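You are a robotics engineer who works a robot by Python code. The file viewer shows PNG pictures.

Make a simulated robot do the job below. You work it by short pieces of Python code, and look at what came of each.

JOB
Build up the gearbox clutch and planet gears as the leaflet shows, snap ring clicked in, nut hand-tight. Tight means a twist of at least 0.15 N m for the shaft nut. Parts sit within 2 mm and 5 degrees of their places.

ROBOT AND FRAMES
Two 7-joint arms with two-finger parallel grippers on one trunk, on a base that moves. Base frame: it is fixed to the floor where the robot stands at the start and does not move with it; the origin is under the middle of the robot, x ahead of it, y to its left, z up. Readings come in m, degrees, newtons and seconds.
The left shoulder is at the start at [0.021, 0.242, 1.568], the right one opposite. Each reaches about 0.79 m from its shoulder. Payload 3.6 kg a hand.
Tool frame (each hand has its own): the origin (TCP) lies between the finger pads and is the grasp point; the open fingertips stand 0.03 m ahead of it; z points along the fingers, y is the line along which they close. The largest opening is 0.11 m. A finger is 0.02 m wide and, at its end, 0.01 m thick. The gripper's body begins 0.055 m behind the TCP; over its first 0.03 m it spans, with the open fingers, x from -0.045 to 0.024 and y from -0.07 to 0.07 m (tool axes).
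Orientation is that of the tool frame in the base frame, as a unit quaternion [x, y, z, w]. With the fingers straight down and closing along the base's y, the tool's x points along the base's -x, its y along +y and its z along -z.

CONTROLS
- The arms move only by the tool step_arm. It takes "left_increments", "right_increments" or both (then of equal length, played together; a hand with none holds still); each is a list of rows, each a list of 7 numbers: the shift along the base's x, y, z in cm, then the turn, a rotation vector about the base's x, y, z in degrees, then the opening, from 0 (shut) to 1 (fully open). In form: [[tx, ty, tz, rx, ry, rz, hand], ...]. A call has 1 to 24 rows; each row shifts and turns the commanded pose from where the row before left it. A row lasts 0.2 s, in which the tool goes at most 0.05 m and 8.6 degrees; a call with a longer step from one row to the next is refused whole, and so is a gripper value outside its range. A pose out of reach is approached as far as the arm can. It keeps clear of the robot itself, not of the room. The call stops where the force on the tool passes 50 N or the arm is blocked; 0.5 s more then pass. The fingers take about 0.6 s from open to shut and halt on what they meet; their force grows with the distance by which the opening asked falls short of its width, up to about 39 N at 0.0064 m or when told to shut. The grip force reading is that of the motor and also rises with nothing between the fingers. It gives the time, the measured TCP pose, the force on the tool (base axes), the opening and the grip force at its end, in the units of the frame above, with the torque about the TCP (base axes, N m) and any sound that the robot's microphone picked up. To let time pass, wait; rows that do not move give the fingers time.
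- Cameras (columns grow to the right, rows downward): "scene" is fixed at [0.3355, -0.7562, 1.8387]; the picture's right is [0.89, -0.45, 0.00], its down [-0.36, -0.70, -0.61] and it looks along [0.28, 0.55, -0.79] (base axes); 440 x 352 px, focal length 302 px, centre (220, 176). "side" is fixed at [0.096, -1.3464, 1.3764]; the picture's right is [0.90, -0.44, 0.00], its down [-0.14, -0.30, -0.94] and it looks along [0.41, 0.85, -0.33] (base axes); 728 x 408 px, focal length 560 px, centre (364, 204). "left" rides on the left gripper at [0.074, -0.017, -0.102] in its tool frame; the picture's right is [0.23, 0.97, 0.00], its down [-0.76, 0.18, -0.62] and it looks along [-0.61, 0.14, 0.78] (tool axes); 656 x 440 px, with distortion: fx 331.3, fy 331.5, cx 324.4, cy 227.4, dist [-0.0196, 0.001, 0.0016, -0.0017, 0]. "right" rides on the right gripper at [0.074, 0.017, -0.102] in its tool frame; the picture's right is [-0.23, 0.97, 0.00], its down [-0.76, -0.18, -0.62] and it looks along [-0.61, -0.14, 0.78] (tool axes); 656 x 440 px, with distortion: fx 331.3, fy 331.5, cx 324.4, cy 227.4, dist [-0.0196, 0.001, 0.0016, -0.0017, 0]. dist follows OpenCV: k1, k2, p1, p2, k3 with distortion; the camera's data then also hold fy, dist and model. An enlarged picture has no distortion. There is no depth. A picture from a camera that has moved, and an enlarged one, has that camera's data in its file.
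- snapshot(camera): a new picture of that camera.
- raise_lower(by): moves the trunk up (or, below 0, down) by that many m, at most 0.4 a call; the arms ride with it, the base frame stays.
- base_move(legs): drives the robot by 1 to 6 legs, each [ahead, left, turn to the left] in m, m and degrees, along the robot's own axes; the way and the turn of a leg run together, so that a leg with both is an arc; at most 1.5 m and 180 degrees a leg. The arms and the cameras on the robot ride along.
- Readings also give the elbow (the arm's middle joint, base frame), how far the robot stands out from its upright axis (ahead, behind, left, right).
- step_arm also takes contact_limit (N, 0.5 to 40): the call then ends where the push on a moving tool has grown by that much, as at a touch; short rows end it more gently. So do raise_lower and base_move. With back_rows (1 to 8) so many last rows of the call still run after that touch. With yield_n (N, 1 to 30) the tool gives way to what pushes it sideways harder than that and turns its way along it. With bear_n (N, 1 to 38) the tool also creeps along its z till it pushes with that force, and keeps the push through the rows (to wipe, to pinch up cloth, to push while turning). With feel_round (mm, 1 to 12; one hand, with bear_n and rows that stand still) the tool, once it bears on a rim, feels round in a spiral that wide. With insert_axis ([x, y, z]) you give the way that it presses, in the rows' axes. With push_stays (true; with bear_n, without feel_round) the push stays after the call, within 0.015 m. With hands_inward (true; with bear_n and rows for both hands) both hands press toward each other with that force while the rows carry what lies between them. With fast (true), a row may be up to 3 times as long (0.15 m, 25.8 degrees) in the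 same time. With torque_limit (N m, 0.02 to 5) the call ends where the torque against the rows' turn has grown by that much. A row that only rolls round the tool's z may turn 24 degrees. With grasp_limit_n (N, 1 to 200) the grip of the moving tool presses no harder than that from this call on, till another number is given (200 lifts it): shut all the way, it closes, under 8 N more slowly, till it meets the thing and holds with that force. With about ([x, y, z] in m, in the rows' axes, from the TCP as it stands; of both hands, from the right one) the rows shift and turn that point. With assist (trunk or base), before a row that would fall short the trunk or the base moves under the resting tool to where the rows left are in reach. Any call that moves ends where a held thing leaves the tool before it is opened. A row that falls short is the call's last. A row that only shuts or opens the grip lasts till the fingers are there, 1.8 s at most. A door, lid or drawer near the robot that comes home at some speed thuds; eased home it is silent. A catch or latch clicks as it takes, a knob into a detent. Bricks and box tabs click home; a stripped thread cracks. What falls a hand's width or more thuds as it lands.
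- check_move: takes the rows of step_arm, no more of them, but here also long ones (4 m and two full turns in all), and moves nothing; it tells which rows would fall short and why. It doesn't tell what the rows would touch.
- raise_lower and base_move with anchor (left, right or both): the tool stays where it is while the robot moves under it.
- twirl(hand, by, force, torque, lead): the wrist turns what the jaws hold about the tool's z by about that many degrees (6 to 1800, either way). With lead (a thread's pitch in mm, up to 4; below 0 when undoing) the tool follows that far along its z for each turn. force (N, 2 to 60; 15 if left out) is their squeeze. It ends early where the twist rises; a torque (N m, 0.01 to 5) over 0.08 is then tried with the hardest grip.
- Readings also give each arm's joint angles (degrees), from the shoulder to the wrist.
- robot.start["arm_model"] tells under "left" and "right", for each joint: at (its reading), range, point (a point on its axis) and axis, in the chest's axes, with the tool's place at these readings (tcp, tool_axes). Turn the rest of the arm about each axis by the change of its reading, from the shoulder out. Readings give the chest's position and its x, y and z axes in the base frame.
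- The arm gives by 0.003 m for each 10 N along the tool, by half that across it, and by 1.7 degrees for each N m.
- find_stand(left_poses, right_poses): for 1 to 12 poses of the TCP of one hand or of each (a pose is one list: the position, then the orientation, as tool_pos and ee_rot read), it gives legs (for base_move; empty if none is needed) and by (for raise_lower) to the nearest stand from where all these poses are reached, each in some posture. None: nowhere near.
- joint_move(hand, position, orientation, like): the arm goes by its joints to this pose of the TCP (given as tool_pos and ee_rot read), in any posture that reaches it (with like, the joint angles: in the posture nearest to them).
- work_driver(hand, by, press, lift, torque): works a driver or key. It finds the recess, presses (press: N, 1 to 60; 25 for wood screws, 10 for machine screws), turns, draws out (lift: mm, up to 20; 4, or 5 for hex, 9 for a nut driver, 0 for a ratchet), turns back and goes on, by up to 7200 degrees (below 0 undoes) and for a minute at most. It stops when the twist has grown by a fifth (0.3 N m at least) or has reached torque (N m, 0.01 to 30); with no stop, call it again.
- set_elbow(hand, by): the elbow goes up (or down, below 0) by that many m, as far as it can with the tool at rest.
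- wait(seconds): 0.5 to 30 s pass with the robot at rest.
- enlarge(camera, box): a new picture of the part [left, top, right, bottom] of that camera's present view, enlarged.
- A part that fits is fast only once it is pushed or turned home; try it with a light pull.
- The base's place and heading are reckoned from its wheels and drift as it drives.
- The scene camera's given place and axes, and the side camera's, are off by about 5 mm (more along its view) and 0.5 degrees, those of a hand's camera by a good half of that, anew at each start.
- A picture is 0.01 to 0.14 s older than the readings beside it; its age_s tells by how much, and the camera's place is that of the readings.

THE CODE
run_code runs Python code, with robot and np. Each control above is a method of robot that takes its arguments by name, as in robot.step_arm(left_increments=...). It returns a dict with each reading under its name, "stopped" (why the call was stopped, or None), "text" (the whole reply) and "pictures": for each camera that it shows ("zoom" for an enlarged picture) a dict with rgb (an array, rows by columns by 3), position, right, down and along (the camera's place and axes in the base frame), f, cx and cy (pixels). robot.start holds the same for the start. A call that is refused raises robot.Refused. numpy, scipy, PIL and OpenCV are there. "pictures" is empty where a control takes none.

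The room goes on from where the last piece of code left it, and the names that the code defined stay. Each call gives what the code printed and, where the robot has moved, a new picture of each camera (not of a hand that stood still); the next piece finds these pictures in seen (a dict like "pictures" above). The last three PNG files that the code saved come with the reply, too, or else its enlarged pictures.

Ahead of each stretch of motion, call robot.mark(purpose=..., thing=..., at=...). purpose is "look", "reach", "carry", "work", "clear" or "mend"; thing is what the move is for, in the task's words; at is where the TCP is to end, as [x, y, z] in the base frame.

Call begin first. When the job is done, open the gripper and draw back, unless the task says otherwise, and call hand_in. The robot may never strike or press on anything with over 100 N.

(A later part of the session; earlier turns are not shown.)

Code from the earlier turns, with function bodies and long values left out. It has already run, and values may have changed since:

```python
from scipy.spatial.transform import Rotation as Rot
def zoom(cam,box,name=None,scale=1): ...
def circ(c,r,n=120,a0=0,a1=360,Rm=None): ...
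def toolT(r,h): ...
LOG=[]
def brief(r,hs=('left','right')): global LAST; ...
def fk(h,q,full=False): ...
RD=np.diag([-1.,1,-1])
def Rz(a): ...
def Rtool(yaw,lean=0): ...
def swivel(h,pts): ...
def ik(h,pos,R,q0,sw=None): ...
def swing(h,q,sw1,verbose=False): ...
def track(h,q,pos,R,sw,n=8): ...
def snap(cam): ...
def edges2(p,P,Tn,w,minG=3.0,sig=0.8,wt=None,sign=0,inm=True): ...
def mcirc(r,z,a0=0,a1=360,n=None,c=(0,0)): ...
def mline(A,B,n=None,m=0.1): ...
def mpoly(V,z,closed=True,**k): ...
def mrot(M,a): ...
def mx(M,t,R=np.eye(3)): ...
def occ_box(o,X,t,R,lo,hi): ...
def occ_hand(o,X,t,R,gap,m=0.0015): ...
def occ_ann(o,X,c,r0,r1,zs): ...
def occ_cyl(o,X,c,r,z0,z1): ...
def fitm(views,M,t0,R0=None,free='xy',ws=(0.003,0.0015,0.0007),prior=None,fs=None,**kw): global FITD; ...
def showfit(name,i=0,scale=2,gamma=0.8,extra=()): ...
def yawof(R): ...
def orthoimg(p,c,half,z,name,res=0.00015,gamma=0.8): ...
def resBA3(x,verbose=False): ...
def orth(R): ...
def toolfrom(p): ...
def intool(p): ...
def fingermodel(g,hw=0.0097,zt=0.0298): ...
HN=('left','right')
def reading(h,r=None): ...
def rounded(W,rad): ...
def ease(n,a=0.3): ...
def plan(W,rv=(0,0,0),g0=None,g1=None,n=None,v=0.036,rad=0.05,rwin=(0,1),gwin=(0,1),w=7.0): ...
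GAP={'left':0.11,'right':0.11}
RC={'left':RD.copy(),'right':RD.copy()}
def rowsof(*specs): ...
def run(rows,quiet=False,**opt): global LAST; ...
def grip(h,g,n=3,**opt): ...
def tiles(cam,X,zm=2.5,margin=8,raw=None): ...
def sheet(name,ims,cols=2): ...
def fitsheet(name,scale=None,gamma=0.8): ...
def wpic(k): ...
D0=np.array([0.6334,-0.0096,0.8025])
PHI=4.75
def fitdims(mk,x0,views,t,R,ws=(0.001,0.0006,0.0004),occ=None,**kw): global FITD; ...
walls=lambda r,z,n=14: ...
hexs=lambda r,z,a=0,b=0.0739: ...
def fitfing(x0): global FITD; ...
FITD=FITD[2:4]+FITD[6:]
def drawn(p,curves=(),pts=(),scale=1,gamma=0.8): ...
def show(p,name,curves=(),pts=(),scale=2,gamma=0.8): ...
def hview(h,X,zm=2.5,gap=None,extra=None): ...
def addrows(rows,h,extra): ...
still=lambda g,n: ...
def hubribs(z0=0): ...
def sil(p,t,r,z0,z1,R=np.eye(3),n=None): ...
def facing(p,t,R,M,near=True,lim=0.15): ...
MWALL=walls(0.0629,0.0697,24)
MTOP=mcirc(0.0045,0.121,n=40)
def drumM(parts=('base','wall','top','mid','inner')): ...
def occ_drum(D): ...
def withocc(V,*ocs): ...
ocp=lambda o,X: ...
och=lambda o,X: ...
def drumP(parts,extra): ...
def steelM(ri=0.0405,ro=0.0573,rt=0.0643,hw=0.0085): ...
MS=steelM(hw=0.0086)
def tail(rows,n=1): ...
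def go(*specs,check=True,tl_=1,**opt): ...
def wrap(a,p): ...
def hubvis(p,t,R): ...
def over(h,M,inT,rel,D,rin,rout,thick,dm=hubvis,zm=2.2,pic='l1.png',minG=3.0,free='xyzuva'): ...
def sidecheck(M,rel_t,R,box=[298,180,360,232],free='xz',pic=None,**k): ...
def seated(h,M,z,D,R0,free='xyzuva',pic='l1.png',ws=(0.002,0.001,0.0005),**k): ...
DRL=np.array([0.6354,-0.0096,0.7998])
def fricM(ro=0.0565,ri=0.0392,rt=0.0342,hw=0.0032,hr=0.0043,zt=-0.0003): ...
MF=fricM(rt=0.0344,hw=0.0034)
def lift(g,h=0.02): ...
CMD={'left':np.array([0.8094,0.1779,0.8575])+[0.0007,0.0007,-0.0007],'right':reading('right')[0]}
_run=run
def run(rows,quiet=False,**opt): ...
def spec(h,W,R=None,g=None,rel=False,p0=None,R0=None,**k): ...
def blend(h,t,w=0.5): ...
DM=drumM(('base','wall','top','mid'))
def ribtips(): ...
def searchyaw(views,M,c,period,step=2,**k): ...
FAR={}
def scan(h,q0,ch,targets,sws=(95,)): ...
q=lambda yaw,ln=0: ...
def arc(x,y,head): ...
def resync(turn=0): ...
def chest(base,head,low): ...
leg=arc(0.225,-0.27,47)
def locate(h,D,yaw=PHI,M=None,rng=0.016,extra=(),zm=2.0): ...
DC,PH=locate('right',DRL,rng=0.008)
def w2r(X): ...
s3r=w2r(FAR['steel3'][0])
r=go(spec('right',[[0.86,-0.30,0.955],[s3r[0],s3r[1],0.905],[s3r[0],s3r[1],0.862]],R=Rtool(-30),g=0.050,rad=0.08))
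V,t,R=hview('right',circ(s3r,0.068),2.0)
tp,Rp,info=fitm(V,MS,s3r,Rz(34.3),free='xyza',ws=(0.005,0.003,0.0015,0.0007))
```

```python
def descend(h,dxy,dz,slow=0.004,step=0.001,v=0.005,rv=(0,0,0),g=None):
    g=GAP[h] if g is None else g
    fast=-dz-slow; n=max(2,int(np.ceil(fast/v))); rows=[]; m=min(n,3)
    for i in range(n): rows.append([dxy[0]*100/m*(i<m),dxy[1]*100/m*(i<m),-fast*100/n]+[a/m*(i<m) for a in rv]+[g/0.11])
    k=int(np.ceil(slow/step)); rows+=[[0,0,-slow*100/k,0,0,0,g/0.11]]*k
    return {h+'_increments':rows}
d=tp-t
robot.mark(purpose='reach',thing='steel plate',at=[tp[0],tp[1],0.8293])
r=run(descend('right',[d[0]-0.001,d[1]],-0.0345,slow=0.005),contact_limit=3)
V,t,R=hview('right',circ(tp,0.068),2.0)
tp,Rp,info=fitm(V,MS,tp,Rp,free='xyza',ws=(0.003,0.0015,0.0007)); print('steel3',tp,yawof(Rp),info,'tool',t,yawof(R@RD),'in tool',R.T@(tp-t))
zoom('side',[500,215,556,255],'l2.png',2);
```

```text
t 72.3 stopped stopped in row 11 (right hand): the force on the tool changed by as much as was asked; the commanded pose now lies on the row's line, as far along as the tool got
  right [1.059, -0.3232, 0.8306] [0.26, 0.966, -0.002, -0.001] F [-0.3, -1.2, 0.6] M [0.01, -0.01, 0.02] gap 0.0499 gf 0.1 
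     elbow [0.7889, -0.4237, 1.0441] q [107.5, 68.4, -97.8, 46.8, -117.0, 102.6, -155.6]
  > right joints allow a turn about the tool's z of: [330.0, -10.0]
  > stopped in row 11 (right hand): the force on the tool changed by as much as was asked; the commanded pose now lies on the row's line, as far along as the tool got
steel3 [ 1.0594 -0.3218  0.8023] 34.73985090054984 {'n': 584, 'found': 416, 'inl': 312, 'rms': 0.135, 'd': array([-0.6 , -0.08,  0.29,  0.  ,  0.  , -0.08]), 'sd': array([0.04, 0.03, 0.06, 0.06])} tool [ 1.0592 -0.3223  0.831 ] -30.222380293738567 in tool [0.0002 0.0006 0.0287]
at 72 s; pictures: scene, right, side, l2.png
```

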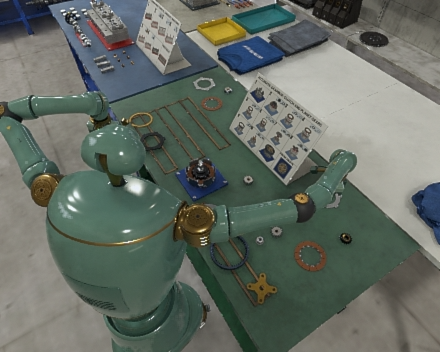

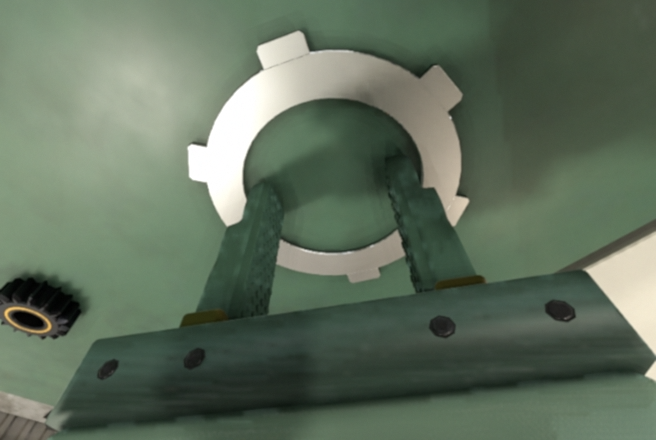

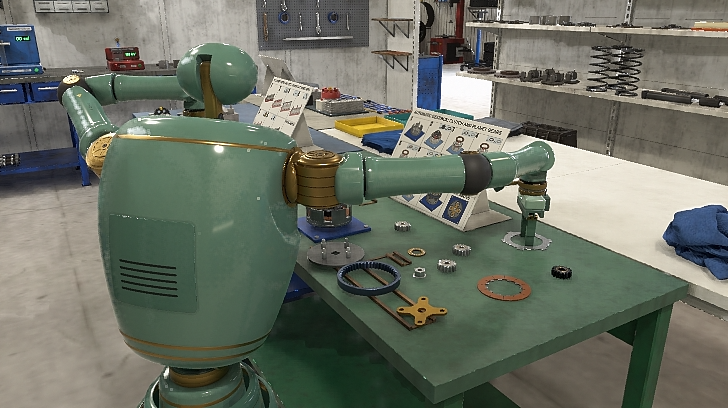

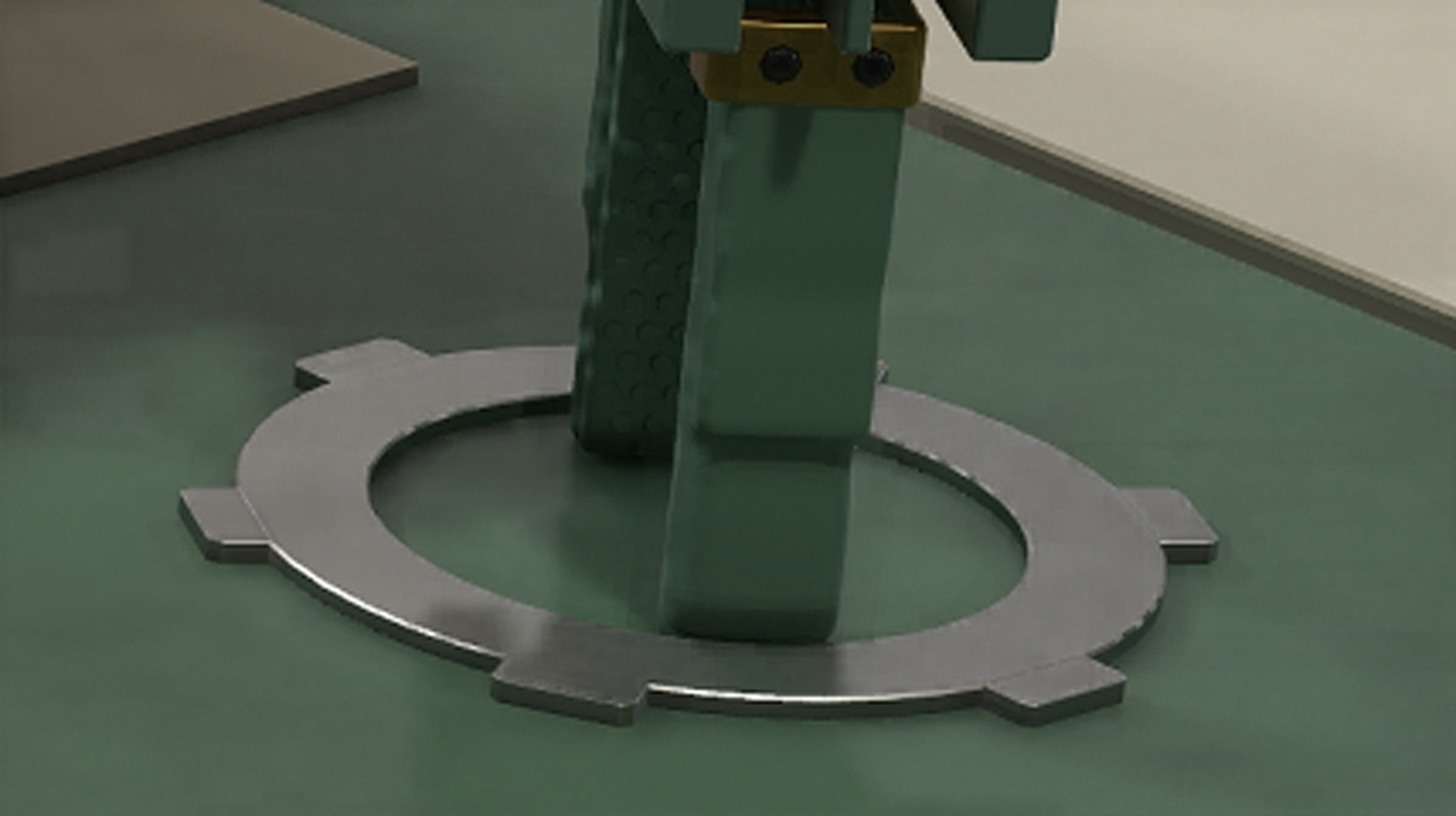

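```python
robot.mark(purpose='reach',thing='steel plate',at=[tp[0],tp[1],0.85])
r=run({'right_increments':[[0,0,-0.07,0,0,0,0.055/0.11]]+still(0.0595,1)+still(0.064,2)})
r=run({'right_increments':lift(0.064)})
V,t,R=hview('right',circ(reading('right')[0]-[0,0,0.028],0.068),2.0)
tp,Rp,info=fitm(V,MS,t+R@[0,0,0.028],Rp,free='xyzuva',ws=(0.003,0.0015,0.0007)); print('steel3',tp,yawof(Rp),info,'tool',t,yawof(R@RD),'in tool',R.T@(tp-t))
zoom('side',[500,210,556,250],'l2.png',2);
```

```text
t 74.0 stopped None
  right [1.0588, -0.3227, 0.8304] [0.26, 0.966, -0.002, -0.001] F [-0.2, -1.4, 1.8] M [-0.02, -0.03, 0.02] gap 0.0603 gf 0.0 
     elbow [0.7891, -0.4231, 1.0457] q [107.5, 68.4, -97.8, 46.8, -116.9, 102.5, -155.5]
  > right joints allow a turn about the tool's z of: [330.0, -10.0]
t 75.3 stopped None
  right [1.0595, -0.3222, 0.8479] [0.26, 0.966, -0.004, -0.002] F [0.0, 0.0, -0.7] M [0.01, 0.0, 0.03] gap 0.0603 gf 0.1 
     elbow [0.7896, -0.4263, 1.0509] q [110.5, 68.6, -98.5, 47.2, -119.2, 105.7, -156.9]
  > right joints allow a turn about the tool's z of: [340.0, -10.0]
steel3 [ 1.0598 -0.3226  0.8198] 35.16471634147702 {'n': 550, 'found': 377, 'inl': 295, 'rms': 0.098, 'd': array([ 0.11, -0.21, -0.36,  0.  , -0.2 ,  0.42]), 'sd': array([0.04, 0.03, 0.08, 0.12, 0.1 , 0.09])} tool [ 1.0598 -0.3222  0.8481] -30.201916885918422 in tool [-0.0002 -0.0001  0.0284]
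at 75 s; pictures: scene, right, side, l2.png
```

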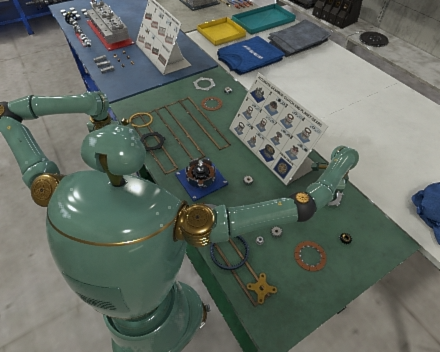

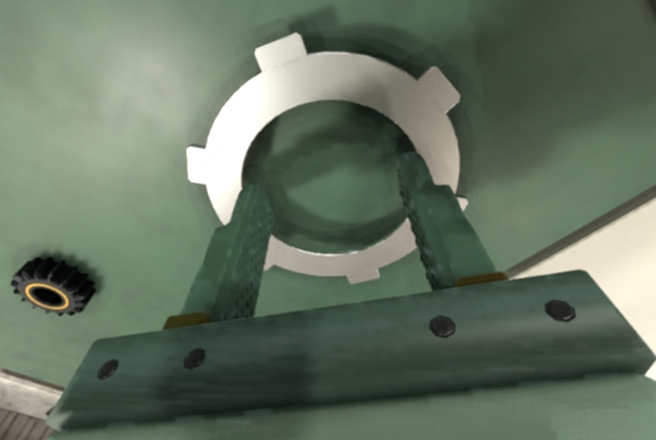

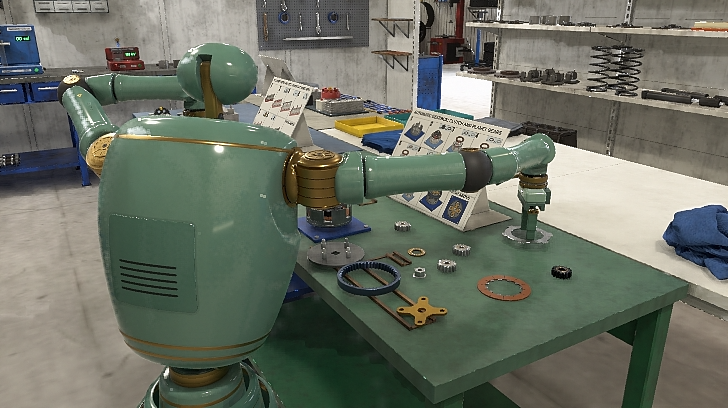

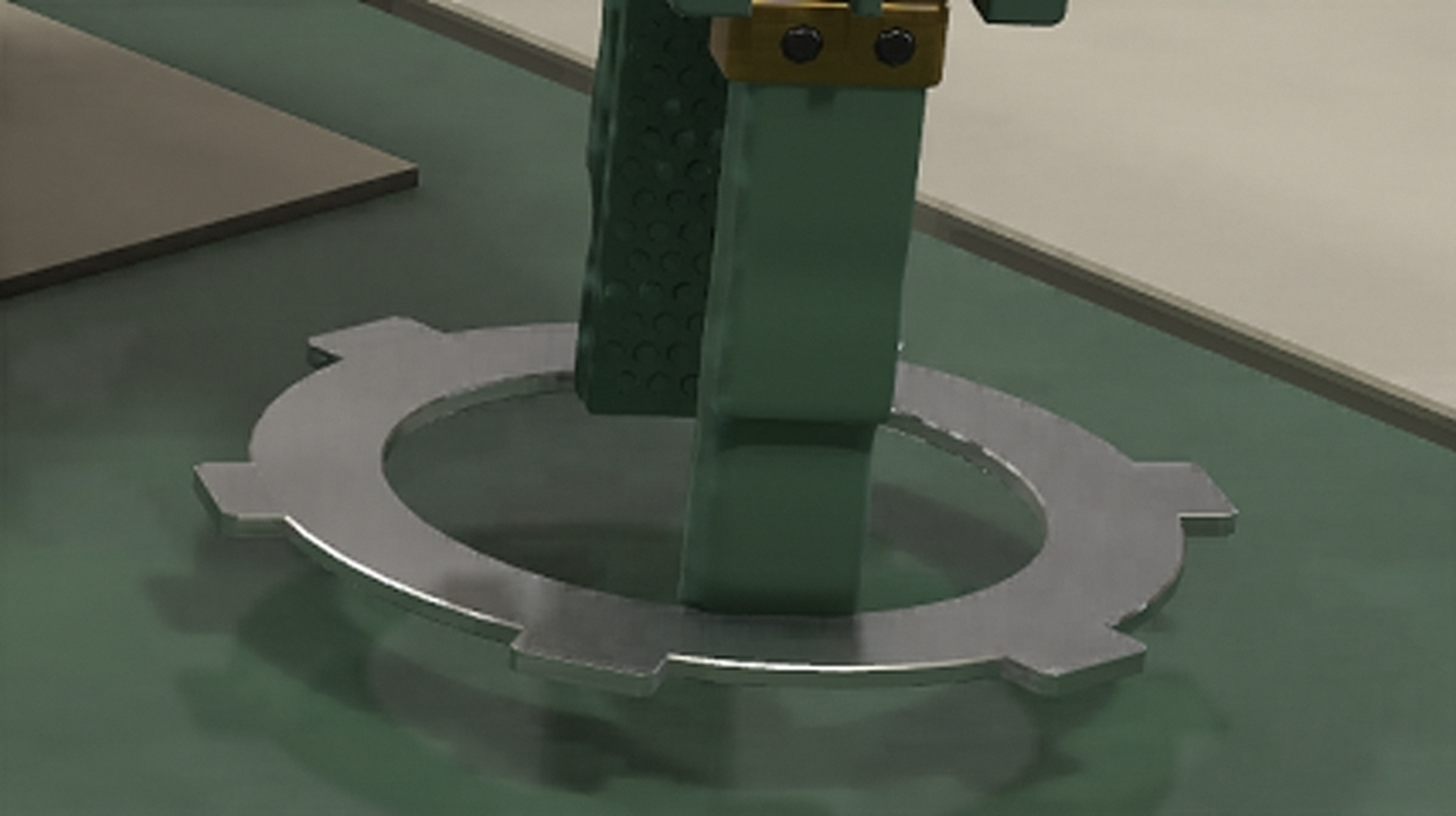

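```python
inT=R.T@(tp-t); rel=yawof(Rp)-yawof(R@RD); yw=wrap(PH-rel,60); print(yw)
tgt=DC+[0,0,0.082]-Rtool(yw)@inT
robot.mark(purpose='carry',thing='steel plate',at=list(tgt))
r=go(spec('right',[[1.04,-0.322,0.90],[0.85,-0.28,0.966],[tgt[0]+0.012,tgt[1]-0.016,0.968],[tgt[0],tgt[1],0.955],tgt],R=Rtool(yw),rad=0.06,rwin=(0.15,0.85),v=0.034))
tp,Rp,td,Rd,V,t,R=over('right',MS,inT,rel,DC,0.0405,0.0575,0.003,dm=DM); blend('right',t)
```

```text
-0.3251171848765537
t 80.5 stopped None
  right [0.6358, -0.0076, 0.9104] [0.005, 1.0, -0.004, 0.002] F [0.9, 0.2, -1.2] M [0.02, 0.01, 0.0] gap 0.0602 gf 0.0 
     elbow [0.7843, -0.2536, 1.0793] q [114.2, 36.8, -87.8, 115.6, -120.2, 114.9, -90.3]
  > right joints allow a turn about the tool's z of: [290.0, -90.0]
part [ 0.6368 -0.0064  0.881 ] yaw 64.65 tilt [-0.16  0.25] {'n': 1096, 'found': 296, 'inl': 267, 'rms': 0.101, 'd': array([ 0.22,  0.07,  0.06,  0.17,  0.16, -0.03]), 'sd': array([0.04, 0.04, 0.09, 0.13, 0.1 , 0.09])} in tool [-0.0004 -0.0001  0.0283]
drum [ 0.635  -0.0093  0.7996] yaw 5.10 {'n': 1216, 'found': 266, 'inl': 255, 'rms': 0.101, 'd': array([-0.26,  0.34, -0.76,  0.  ,  0.  ,  0.35]), 'sd': array([0.03, 0.02, 0.06, 0.04])}
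part - drum [ 1.8   2.93 81.33] yaw diff 59.54
residual [ 1.2  3.4 -1.5]
at 81 s; pictures: scene, right, side, l1.png
```

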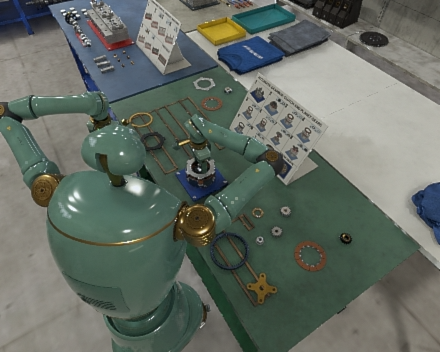

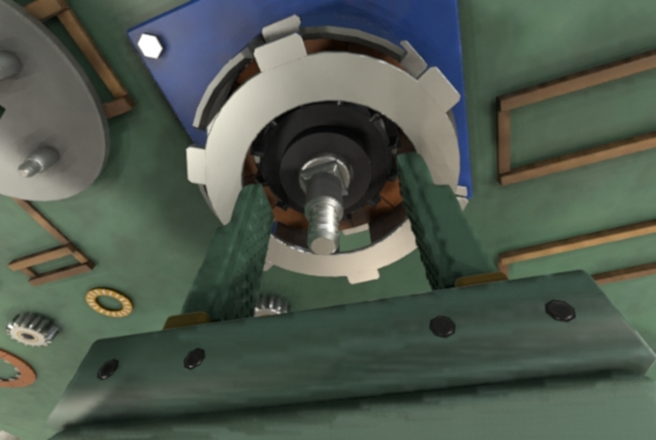

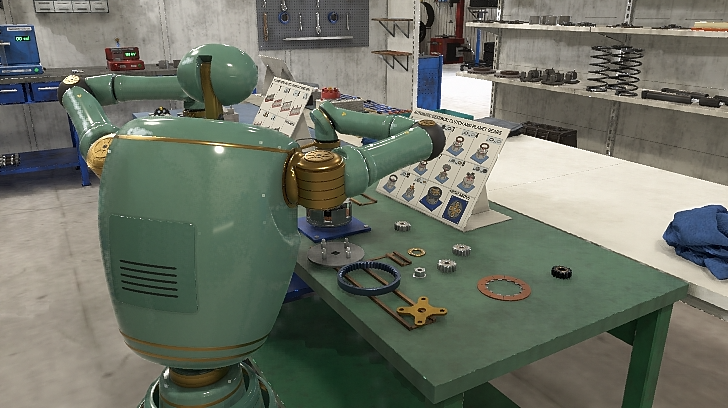

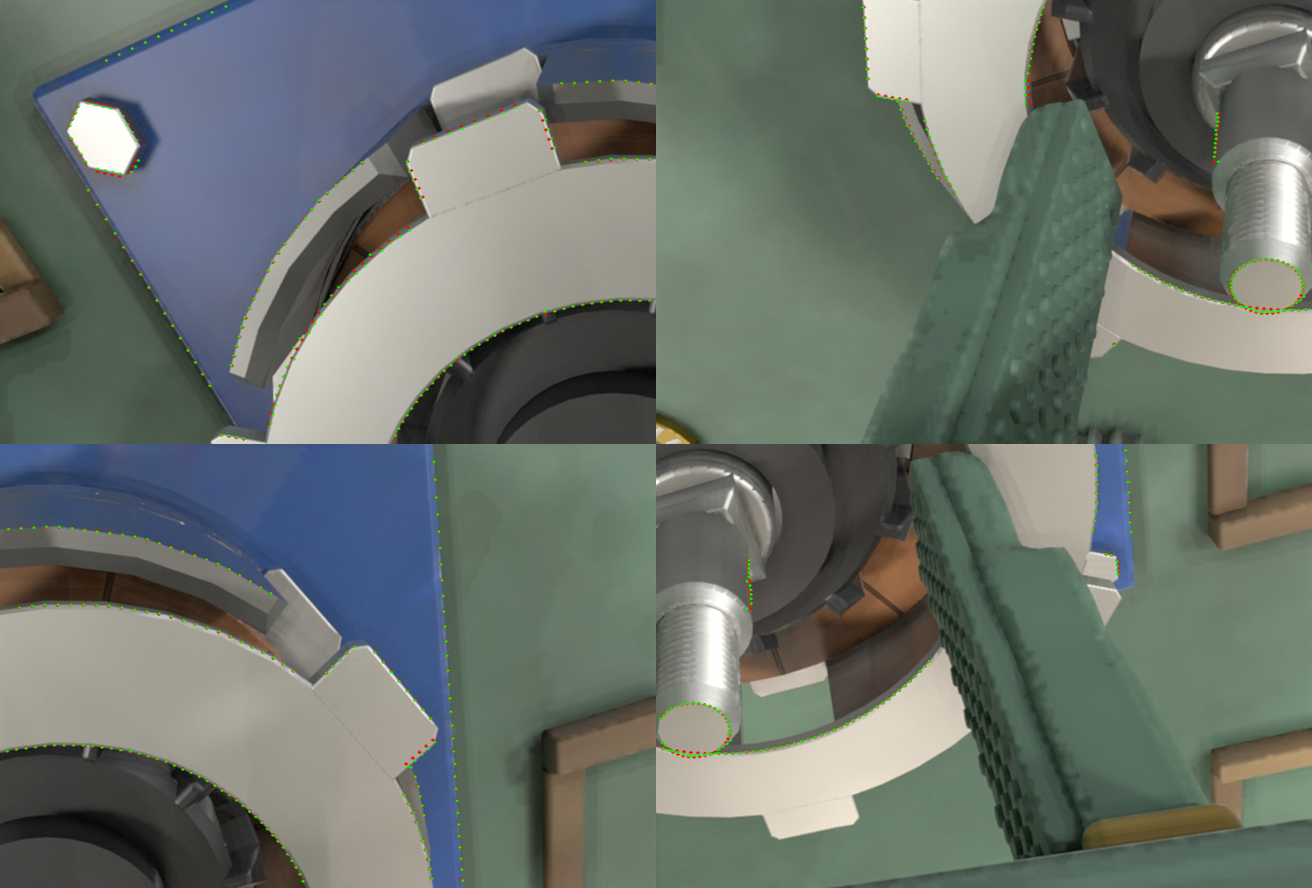

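```python
robot.mark(purpose='carry',thing='steel plate',at=[td[0],td[1],td[2]+0.094])
r=run(descend('right',[-0.0011,-0.0016],-0.007,slow=0.002,rv=(0,0,0.4)),quiet=True)
tp,Rp,td,Rd,V,t,R=over('right',MS,inT,rel,DC,0.0405,0.0575,0.003,dm=DM,pic=None); blend('right',t)
```

```text
part [ 0.6325 -0.01    0.874 ] yaw 65.33 tilt [-0.1   0.22] {'n': 1096, 'found': 296, 'inl': 254, 'rms': 0.103, 'd': array([ 0.14,  0.08,  0.1 ,  0.27,  0.15, -0.03]), 'sd': array([0.04, 0.04, 0.09, 0.13, 0.11, 0.09])} in tool [-0.0003 -0.      0.0283]
drum [ 0.6357 -0.0095  0.7997] yaw 5.18 {'n': 1108, 'found': 170, 'inl': 130, 'rms': 0.131, 'd': array([ 0.38,  0.16, -0.67,  0.  ,  0.  ,  0.43]), 'sd': array([0.06, 0.03, 0.1 , 0.05])}
part - drum [-3.17 -0.44 74.31] yaw diff 60.15
residual [-2.   1.5 -1.5]
at 82 s; pictures: scene, right, side, 264_zoom.png, 265_zoom.png, 266_zoom.png
```

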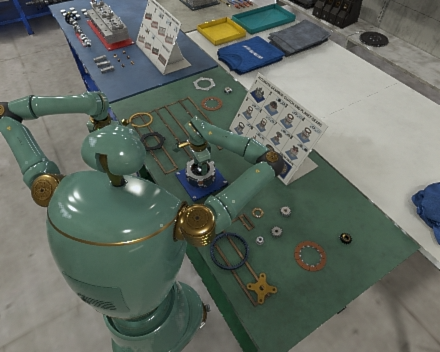

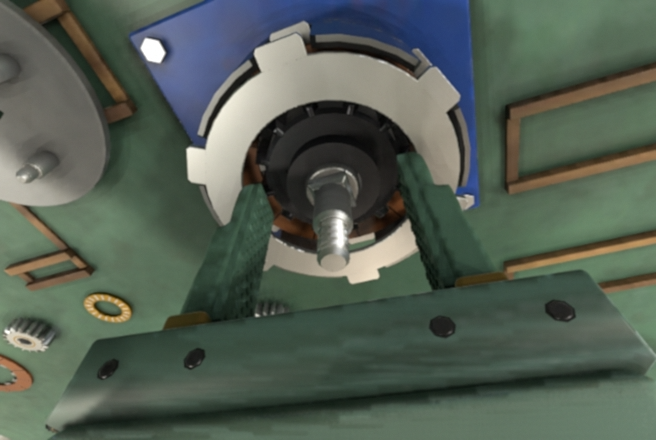

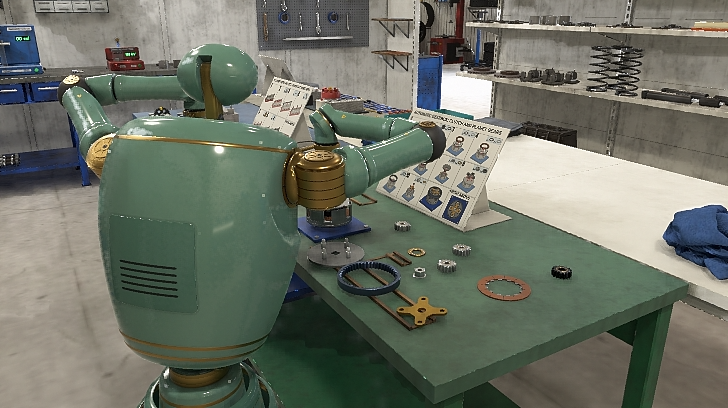

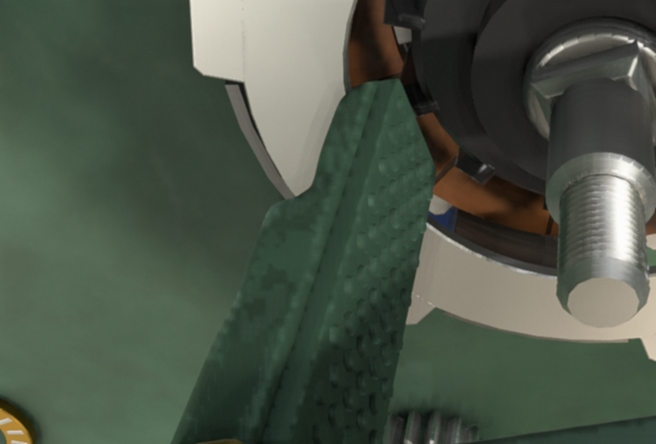

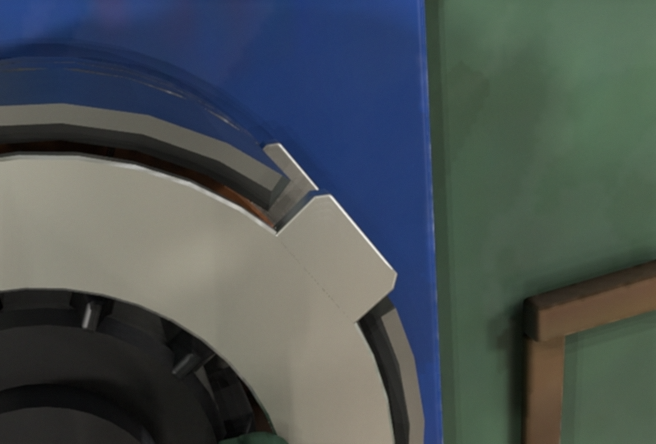

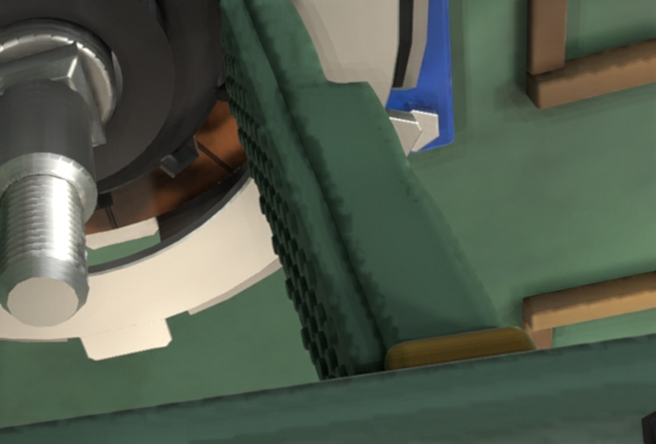

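```python
for L in LOG[-5:]:
    cp=np.array(L['chest position']); cR=np.array(L['chest axes']).T
    p,Rr=fk('right',L['right_joint angles']); print(L['time'],L['right_tool_pos'],L['right_ee_rot'],L['right_joint angles'],cp,L['chest axes'][0],L['robot x, y, heading'],'fk',cR@p+cp,L['right_contact_force'])
print(LAST['text'])
tp,Rp,td,Rd,V,t,R=over('right',MS,inT,rel,DC,0.0405,0.0575,0.003,dm=DM,pic='l1.png')
```

```text
72.3 [1.059, -0.3232, 0.8306] [0.26, 0.966, -0.002, -0.001] [107.5, 68.4, -97.8, 46.8, -117.0, 102.6, -155.6] [ 0.2945 -0.1945  1.0533] [0.6383, 0.712, -0.2928] [0.2241, -0.2716, 47.9] fk [ 1.0594 -0.3227  0.8315] [-0.3, -1.2, 0.6]
74.0 [1.0588, -0.3227, 0.8304] [0.26, 0.966, -0.002, -0.001] [107.5, 68.4, -97.8, 46.8, -116.9, 102.5, -155.5] [ 0.2943 -0.1945  1.0533] [0.6383, 0.712, -0.2926] [0.2241, -0.2716, 47.9] fk [ 1.0593 -0.3224  0.8317] [-0.2, -1.4, 1.8]
75.3 [1.0595, -0.3222, 0.8479] [0.26, 0.966, -0.004, -0.002] [110.5, 68.6, -98.5, 47.2, -119.2, 105.7, -156.9] [ 0.2948 -0.1944  1.0532] [0.6382, 0.7119, -0.293] [0.2241, -0.2716, 47.9] fk [ 1.0596 -0.3227  0.8491] [0.0, 0.0, -0.7]
80.5 [0.6358, -0.0076, 0.9104] [0.005, 1.0, -0.004, 0.002] [114.2, 36.8, -87.8, 115.6, -120.2, 114.9, -90.3] [ 0.2944 -0.1923  1.0509] [0.6378, 0.7114, -0.2951] [0.2241, -0.2716, 47.9] fk [ 0.6355 -0.0064  0.9101] [0.9, 0.2, -1.2]
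81.7 [0.634, -0.0104, 0.9032] [0.0, 1.0, -0.004, 0.001] [113.4, 37.2, -88.0, 116.8, -120.6, 114.2, -89.7] [ 0.2945 -0.1922  1.0509] [0.6378, 0.7114, -0.2952] [0.2241, -0.2716, 47.9] fk [ 0.6332 -0.0098  0.9035] [0.0, 0.2, -1.1]
time: 81.7
left_tool_pos: [0.3386, 0.1854, 0.9809]
left_ee_rot: [-0.409, 0.913, 0.001, -0.001]
left_contact_force: [-0.7, -0.8, -0.3]
left_wrist_torque: [-0.02, 0.0, 0.0]
left_finger_gap: 0.0481
left_finger_force: 0.0
left_joint angles: [143.8, 54.7, -105.5, 127.1, 150.7, -109.2, 104.6]
left_elbow: [0.0611, 0.2683, 1.1602]
right_tool_pos: [0.634, -0.0104, 0.9032]
right_ee_rot: [0.0, 1.0, -0.004, 0.001]
right_contact_force: [0.0, 0.2, -1.1]
right_wrist_torque: [0.0, 0.0, 0.0]
right_finger_gap: 0.0602
right_finger_force: 0.0
right_joint angles: [113.4, 37.2, -88.0, 116.8, -120.6, 114.2, -89.7]
right_elbow: [0.7861, -0.2522, 1.074]
right joints allow a turn about the tool's z of: [290.0, -90.0]
trunk travel left (down, up): [-0.166, 0.597]
robot x, y, heading: [0.2241, -0.2716, 47.9]
stands out: [0.528, 0.3, 0.548, 0.468]
chest position: [0.2945, -0.1922, 1.0509]
chest axes: [[0.6378, 0.7114, -0.2952], [-0.7446, 0.6676, 0.0], [0.197, 0.2198, 0.9554]]
part [ 0.6325 -0.01    0.874 ] yaw 65.33 tilt [-0.11  0.22] {'n': 1096, 'found': 296, 'inl': 254, 'rms': 0.103, 'd': array([ 0.14,  0.08,  0.1 ,  0.26,  0.14, -0.03]), 'sd': array([0.04, 0.04, 0.09, 0.13, 0.11, 0.09])} in tool [-0.0003 -0.      0.0283]
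drum [ 0.6357 -0.0095  0.7997] yaw 5.17 {'n': 1108, 'found': 170, 'inl': 130, 'rms': 0.131, 'd': array([ 0.39,  0.16, -0.67,  0.  ,  0.  ,  0.42]), 'sd': array([0.06, 0.03, 0.1 , 0.05])}
part - drum [-3.18 -0.44 74.31] yaw diff 60.15
at 82 s; pictures: l1.png
```

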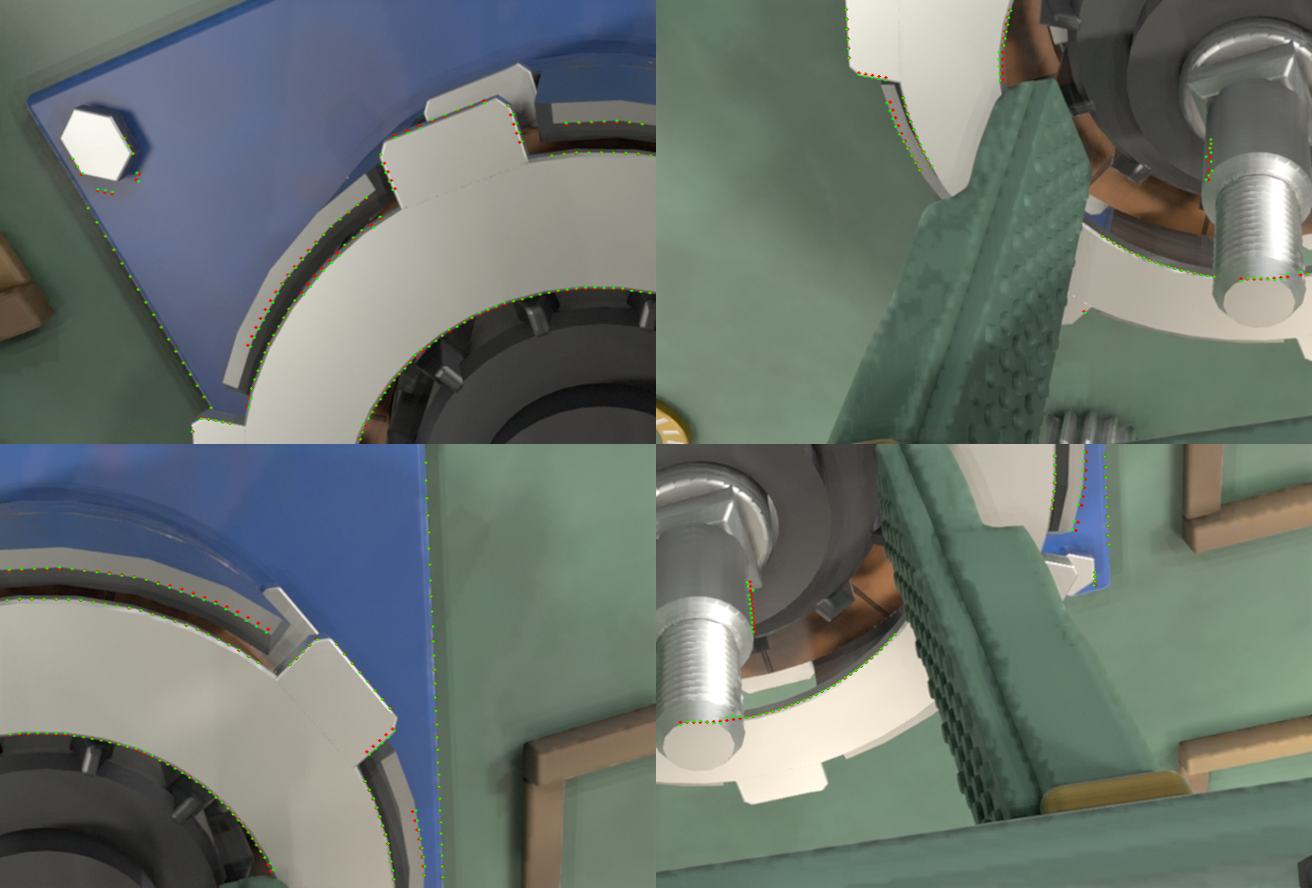

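```python
def fitbest(views,M,t0,R0,free='xyza',rng=0.002,ws=(0.0015,0.0008,0.0005),zs=(0,),**k):
    best=None
    for dx,dy in[(0,0),(1,0),(-1,0),(0,1),(0,-1),(1,1),(1,-1),(-1,1),(-1,-1)]:
      for dz in zs:
        try: t,R,info=fitm(views,M,np.array(t0)+[dx*rng,dy*rng,dz],R0,free=free,ws=ws,**k)
        except Exception as e_: continue
        if best is None or info['inl']>best[2]['inl']: best=(t,R,info,list(FITD))
    t,R,info=fitm(views,M,best[0],best[1],free=free,ws=ws[-2:],**k); info['d']=((t-t0)*1000).round(2)
    return t,R,info
def over(h,M,inT,rel,D,rin,rout,thick,dm=None,zm=2.2,pic='l1.png',minG=3.0,free='xyzuva'):
    t,R=reading(h); dm=dm or DM
    V,t,R=hview(h,np.vstack([circ(D+[0,0,0.07],0.085),circ(t+R@inT,rout+0.004)]),zm)
    tp,Rp,info=fitm(V,M,t+R@inT,R@RD@Rz(rel),free=free,ws=(0.0015,0.0007),minG=minG); print('part',tp,'yaw %.2f'%yawof(Rp),'tilt',np.degrees(Rp[:2,2]).round(2),info['inl'],info['found'],'in tool',R.T@(tp-t)); F1=list(FITD)
    ocp=lambda o,X:occ_ann(o,X,tp,rin-0.001,rout+0.001,[tp[2],tp[2]-thick])
    td,Rd,info=fitbest(withocc(V,ocp,occ_drum(D)),dm,D,Rz(PH),minG=3.0); print('drum',td,'yaw %.2f'%yawof(Rd),info)
    globals()['FITD']=[(p,np.vstack([a,b]),np.vstack([m,n])) for (p,a,m),(q,b,n) in zip(F1,FITD)]
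    if pic: fitsheet(pic,gamma=0.7)
    print('part - drum',((tp-td)*1000).round(2),'yaw diff %.2f'%(yawof(Rp)-yawof(Rd)))
    return tp,Rp,td,Rd,V,t,R
tp,Rp,td,Rd,V,t,R=over('right',MS,inT,rel,DC,0.0405,0.0575,0.003,dm=DM,pic='l1.png')
```

```text
part [ 0.6325 -0.01    0.874 ] yaw 65.33 tilt [-0.1   0.22] 255 296 in tool [-0.0003 -0.      0.0283]
drum [ 0.6332 -0.0097  0.7995] yaw 5.28 {'n': 1164, 'found': 236, 'inl': 230, 'rms': 0.09, 'd': array([-2.05, -0.02, -0.85]), 'sd': array([0.03, 0.02, 0.06, 0.04])}
part - drum [-0.74 -0.26 74.48] yaw diff 60.05
at 82 s; pictures: l1.png
```

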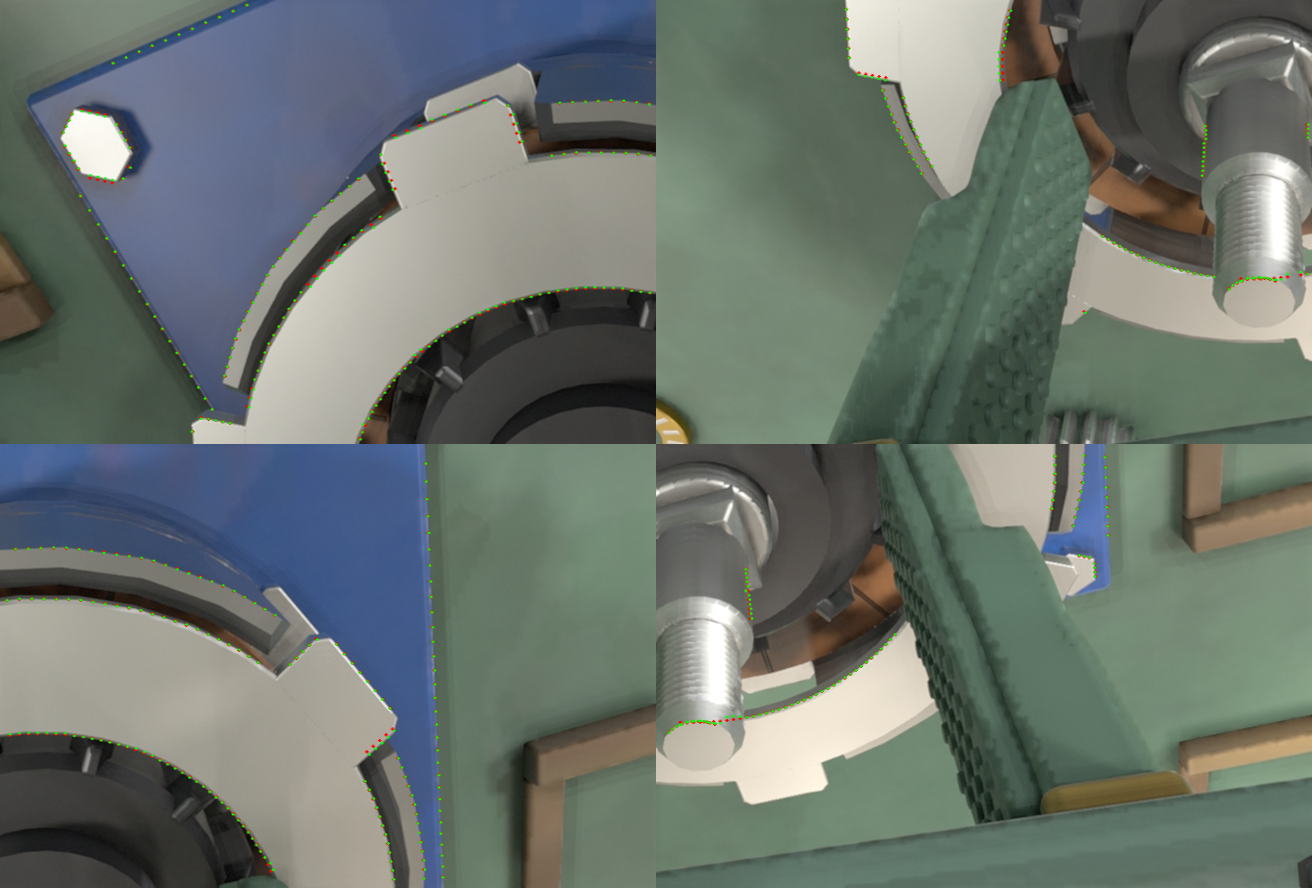

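```python
def run(rows,quiet=False,**opt):
    r=_run(rows,quiet,**opt)
    for k,v in rows.items():
        h=k.split('_')[0]; Pp=CMD[h]+np.vstack([np.zeros(3),np.cumsum(np.array(v,float)[:,:3],0)/100]); t=reading(h,r)[0]
        if any(o in opt for o in('yield_n','about','feel_round')): CMD[h]=t
        elif 'bear_n' in opt: CMD[h]=np.r_[Pp[-1,:2],t[2]]
        elif r['stopped'] is None: CMD[h]=Pp[-1]
        else:
            Q=np.vstack([np.linspace(Pp[i],Pp[i+1],20) for i in range(len(v))]); CMD[h]=Q[np.argmin(np.linalg.norm(Q-t,axis=1))]
    return r
def seated(h,M,z,D,R0,free='xyzuva',pic='l1.png',ws=(0.002,0.001,0.0005),**k):
    V,t,R=hview(h,circ(D+[0,0,0.05],0.075),2.0)
    td2,Rd,info=fitbest(withocc(V,occ_drum(D)),drumM(('base','wall','mid','top')),D,Rz(PH)); print('drum',td2,yawof(Rd),info)
    wall=lambda o,X:occ_ann(o,X,td2,0.0575,0.064,td2[2]+np.arange(0.046,0.071,0.002))|occ_cyl(o,X,td2,0.036,td2[2]+0.04,td2[2]+0.062)|occ_cyl(o,X,td2,0.023,td2[2]+0.06,td2[2]+0.07)|occ_cyl(o,X,td2,0.01,td2[2]+0.07,td2[2]+0.121)
    tp,Rp,info=fitm(withocc(V,wall),M,td2+[0,0,z],R0,free=free,ws=ws,**k); print('part - drum',((tp-td2)*1000).round(2),'yaw %.2f'%(yawof(Rp)-yawof(Rd)),info)
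    if pic: fitsheet(pic,gamma=0.7)
    return td2,tp,Rp,V
e=td-tp
DCMD=CMD['right']+Rtool(yawof(RC['right']@RD))@inT-(tp-td); print('drum in commanded coordinates',DCMD)
r=run(descend('right',e[:2],-0.0082,slow=0.004,step=0.002),contact_limit=4)
tp,Rp,td,Rd,V,t,R=over('right',MS,inT,rel,DC,0.0405,0.0575,0.003,pic=None)
if (tp-td)[2]<0.0685:
    robot.mark(purpose='clear',thing='steel plate',at=list(reading('right')[0]))
    r=grip('right',0.054,3)
    seated('right',MS,0.0465,td,Rz(PH))
zoom('side',[298,195,360,235],'l2.png',2);
```

```text
drum in commanded coordinates [ 0.6349 -0.011   0.8009]
t 83.0 stopped None
  right [0.6353, -0.0099, 0.8937] [0.0, 1.0, -0.004, 0.001] F [-0.8, -0.7, -0.7] M [-0.01, 0.02, 0.01] gap 0.0602 gf 0.1 
     elbow [0.7879, -0.2554, 1.0725] q [112.4, 37.3, -88.6, 116.6, -121.3, 113.3, -89.6]
  > right joints allow a turn about the tool's z of: [290.0, -90.0]
part [ 0.6365 -0.009   0.8661] yaw 65.22 tilt [-0.52  0.5 ] 251 292 in tool [-0.0006  0.      0.0287]
drum [ 0.6353 -0.0094  0.8005] yaw 5.17 {'n': 1116, 'found': 205, 'inl': 201, 'rms': 0.121, 'd': array([0.04, 0.23, 0.14]), 'sd': array([0.04, 0.03, 0.08, 0.04])}
part - drum [ 1.14  0.46 65.6 ] yaw diff 60.05
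t 84.0 stopped None
  right [0.6357, -0.0097, 0.894] [0.0, 1.0, -0.004, 0.0] F [0.3, 0.0, 0.3] M [-0.02, 0.03, -0.03] gap 0.0537 gf 0.1 
     elbow [0.7879, -0.2554, 1.0725] q [112.5, 37.3, -88.6, 116.5, -121.2, 113.3, -89.7]
  > right joints allow a turn about the tool's z of: [290.0, -90.0]
drum [ 0.6352 -0.0095  0.8005] 5.250271126515995 {'n': 574, 'found': 268, 'inl': 265, 'rms': 0.108, 'd': array([-0.08, -0.08,  0.02]), 'sd': array([0.04, 0.02, 0.06, 0.04])}
part - drum [ 0.03 -0.3  46.31] yaw -7.27 {'n': 356, 'found': 277, 'inl': 242, 'rms': 0.128, 'd': array([ 0.03, -0.3 , -0.19,  0.08, -0.32, -7.06]), 'sd': array([0.07, 0.04, 0.15, 0.11, 0.13, 1.37])}
at 84 s; pictures: scene, right, side, l1.png, l2.png
```

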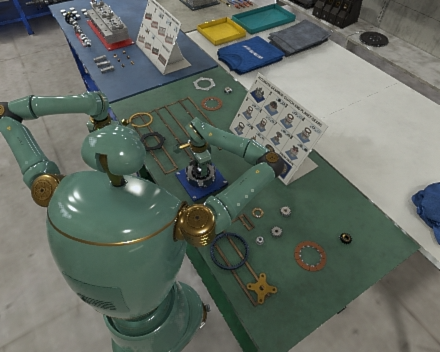

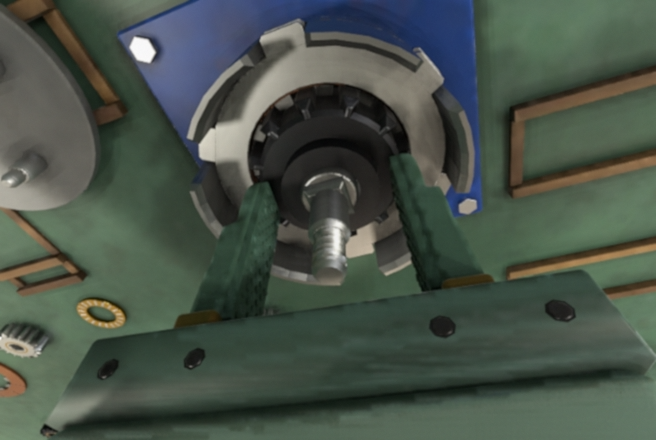

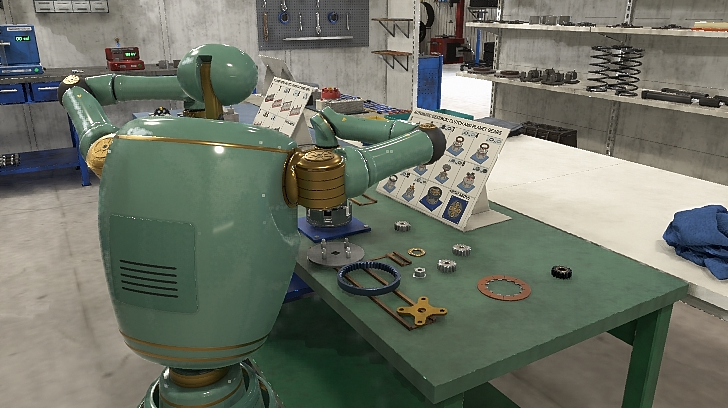

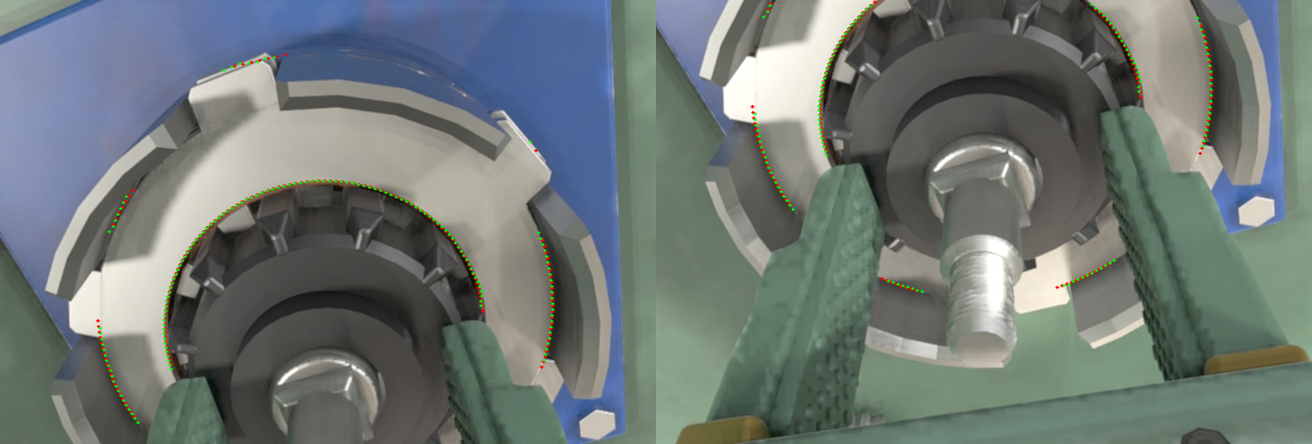

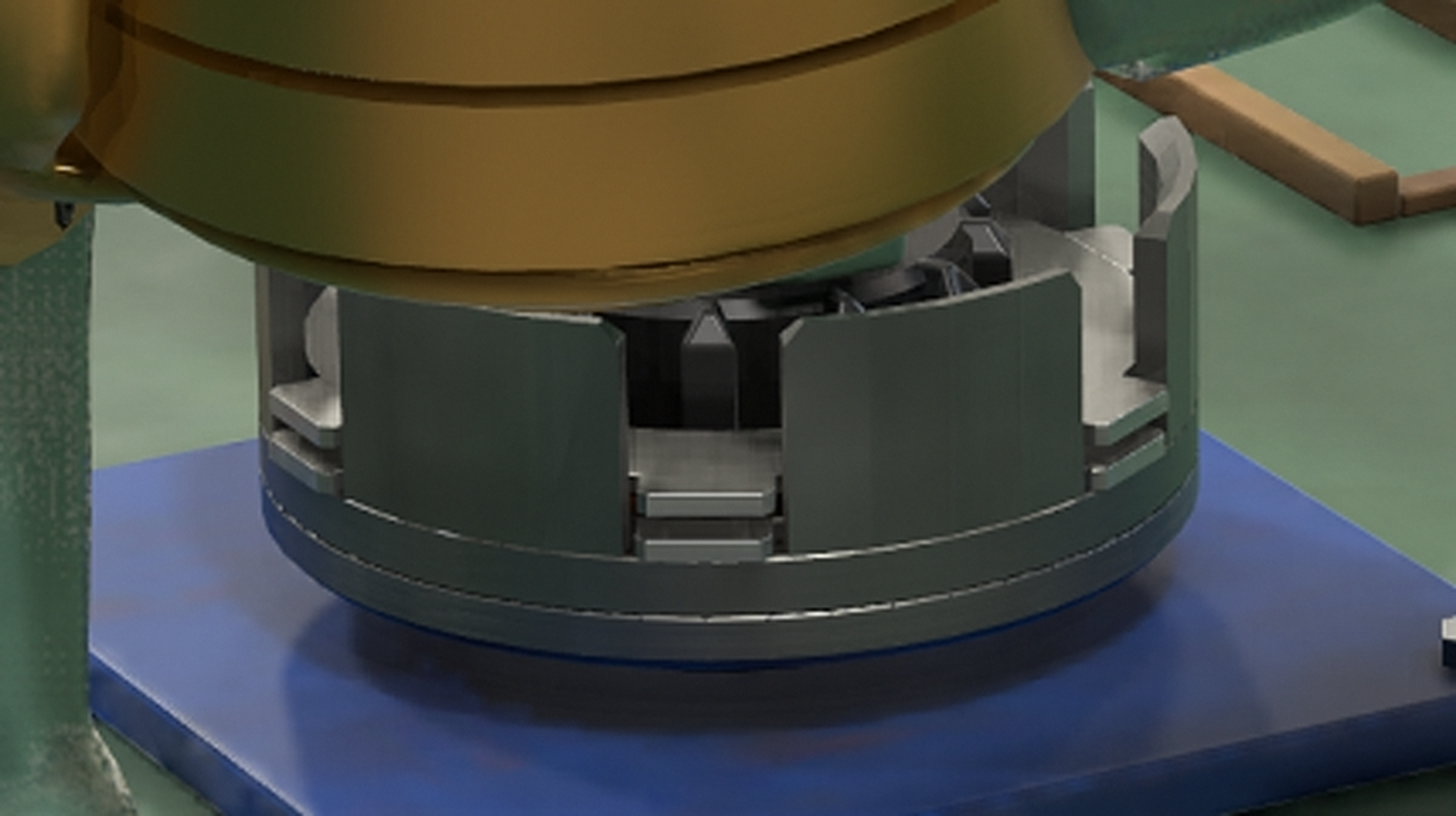

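```python
PH=5.15; f3=w2r(FAR['fric3'][0]); t=CMD['right']
robot.mark(purpose='reach',thing='friction plate',at=[f3[0],f3[1],0.86])
r=go(spec('right',[[t[0],t[1],0.97],[0.80,-0.38,0.96],[f3[0],f3[1],0.915],[f3[0],f3[1],0.86]],R=Rtool(-40.3),g=0.038,rad=0.04,gwin=(0.3,0.8),rwin=(0.15,0.9),v=0.038))
V,t,R=hview('right',circ(f3,0.062),2.0)
tp,Rp,info=fitbest(V,MF,f3-[0,0,0.001],Rz(19.7),free='xyza'); print('fric3',tp,yawof(Rp),info,'tool',t,yawof(R@RD),'in tool',R.T@(tp-t)); fitsheet('l1.png'); blend('right',t); print(reading('right')[0]-CMD['right'])
```

```text
t 89.1 stopped None
  right [0.8433, -0.5011, 0.8601] [0.344, 0.939, -0.004, 0.0] F [-0.1, 0.7, 0.5] M [-0.02, -0.01, 0.0] gap 0.0377 gf 0.0 
     elbow [0.5874, -0.6367, 1.0299] q [113.9, 124.4, -92.4, 110.5, -131.8, 116.6, -144.8]
  > right joints allow a turn about the tool's z of: [340.0, -30.0]
fric3 [ 0.8399 -0.5022  0.8027] 19.681059757909992 {'n': 790, 'found': 502, 'inl': 455, 'rms': 0.095, 'd': array([-1.83,  0.83,  0.28]), 'sd': array([0.02, 0.02, 0.05, 0.06])} tool [ 0.8423 -0.4994  0.8599] -40.242943687285454 in tool [ 0.0002 -0.0032  0.0572]
residual [ 0.5  3.6 -0.1]
[0.0016 0.0019 0.0001]
at 89 s; pictures: scene, right, side, l1.png
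```

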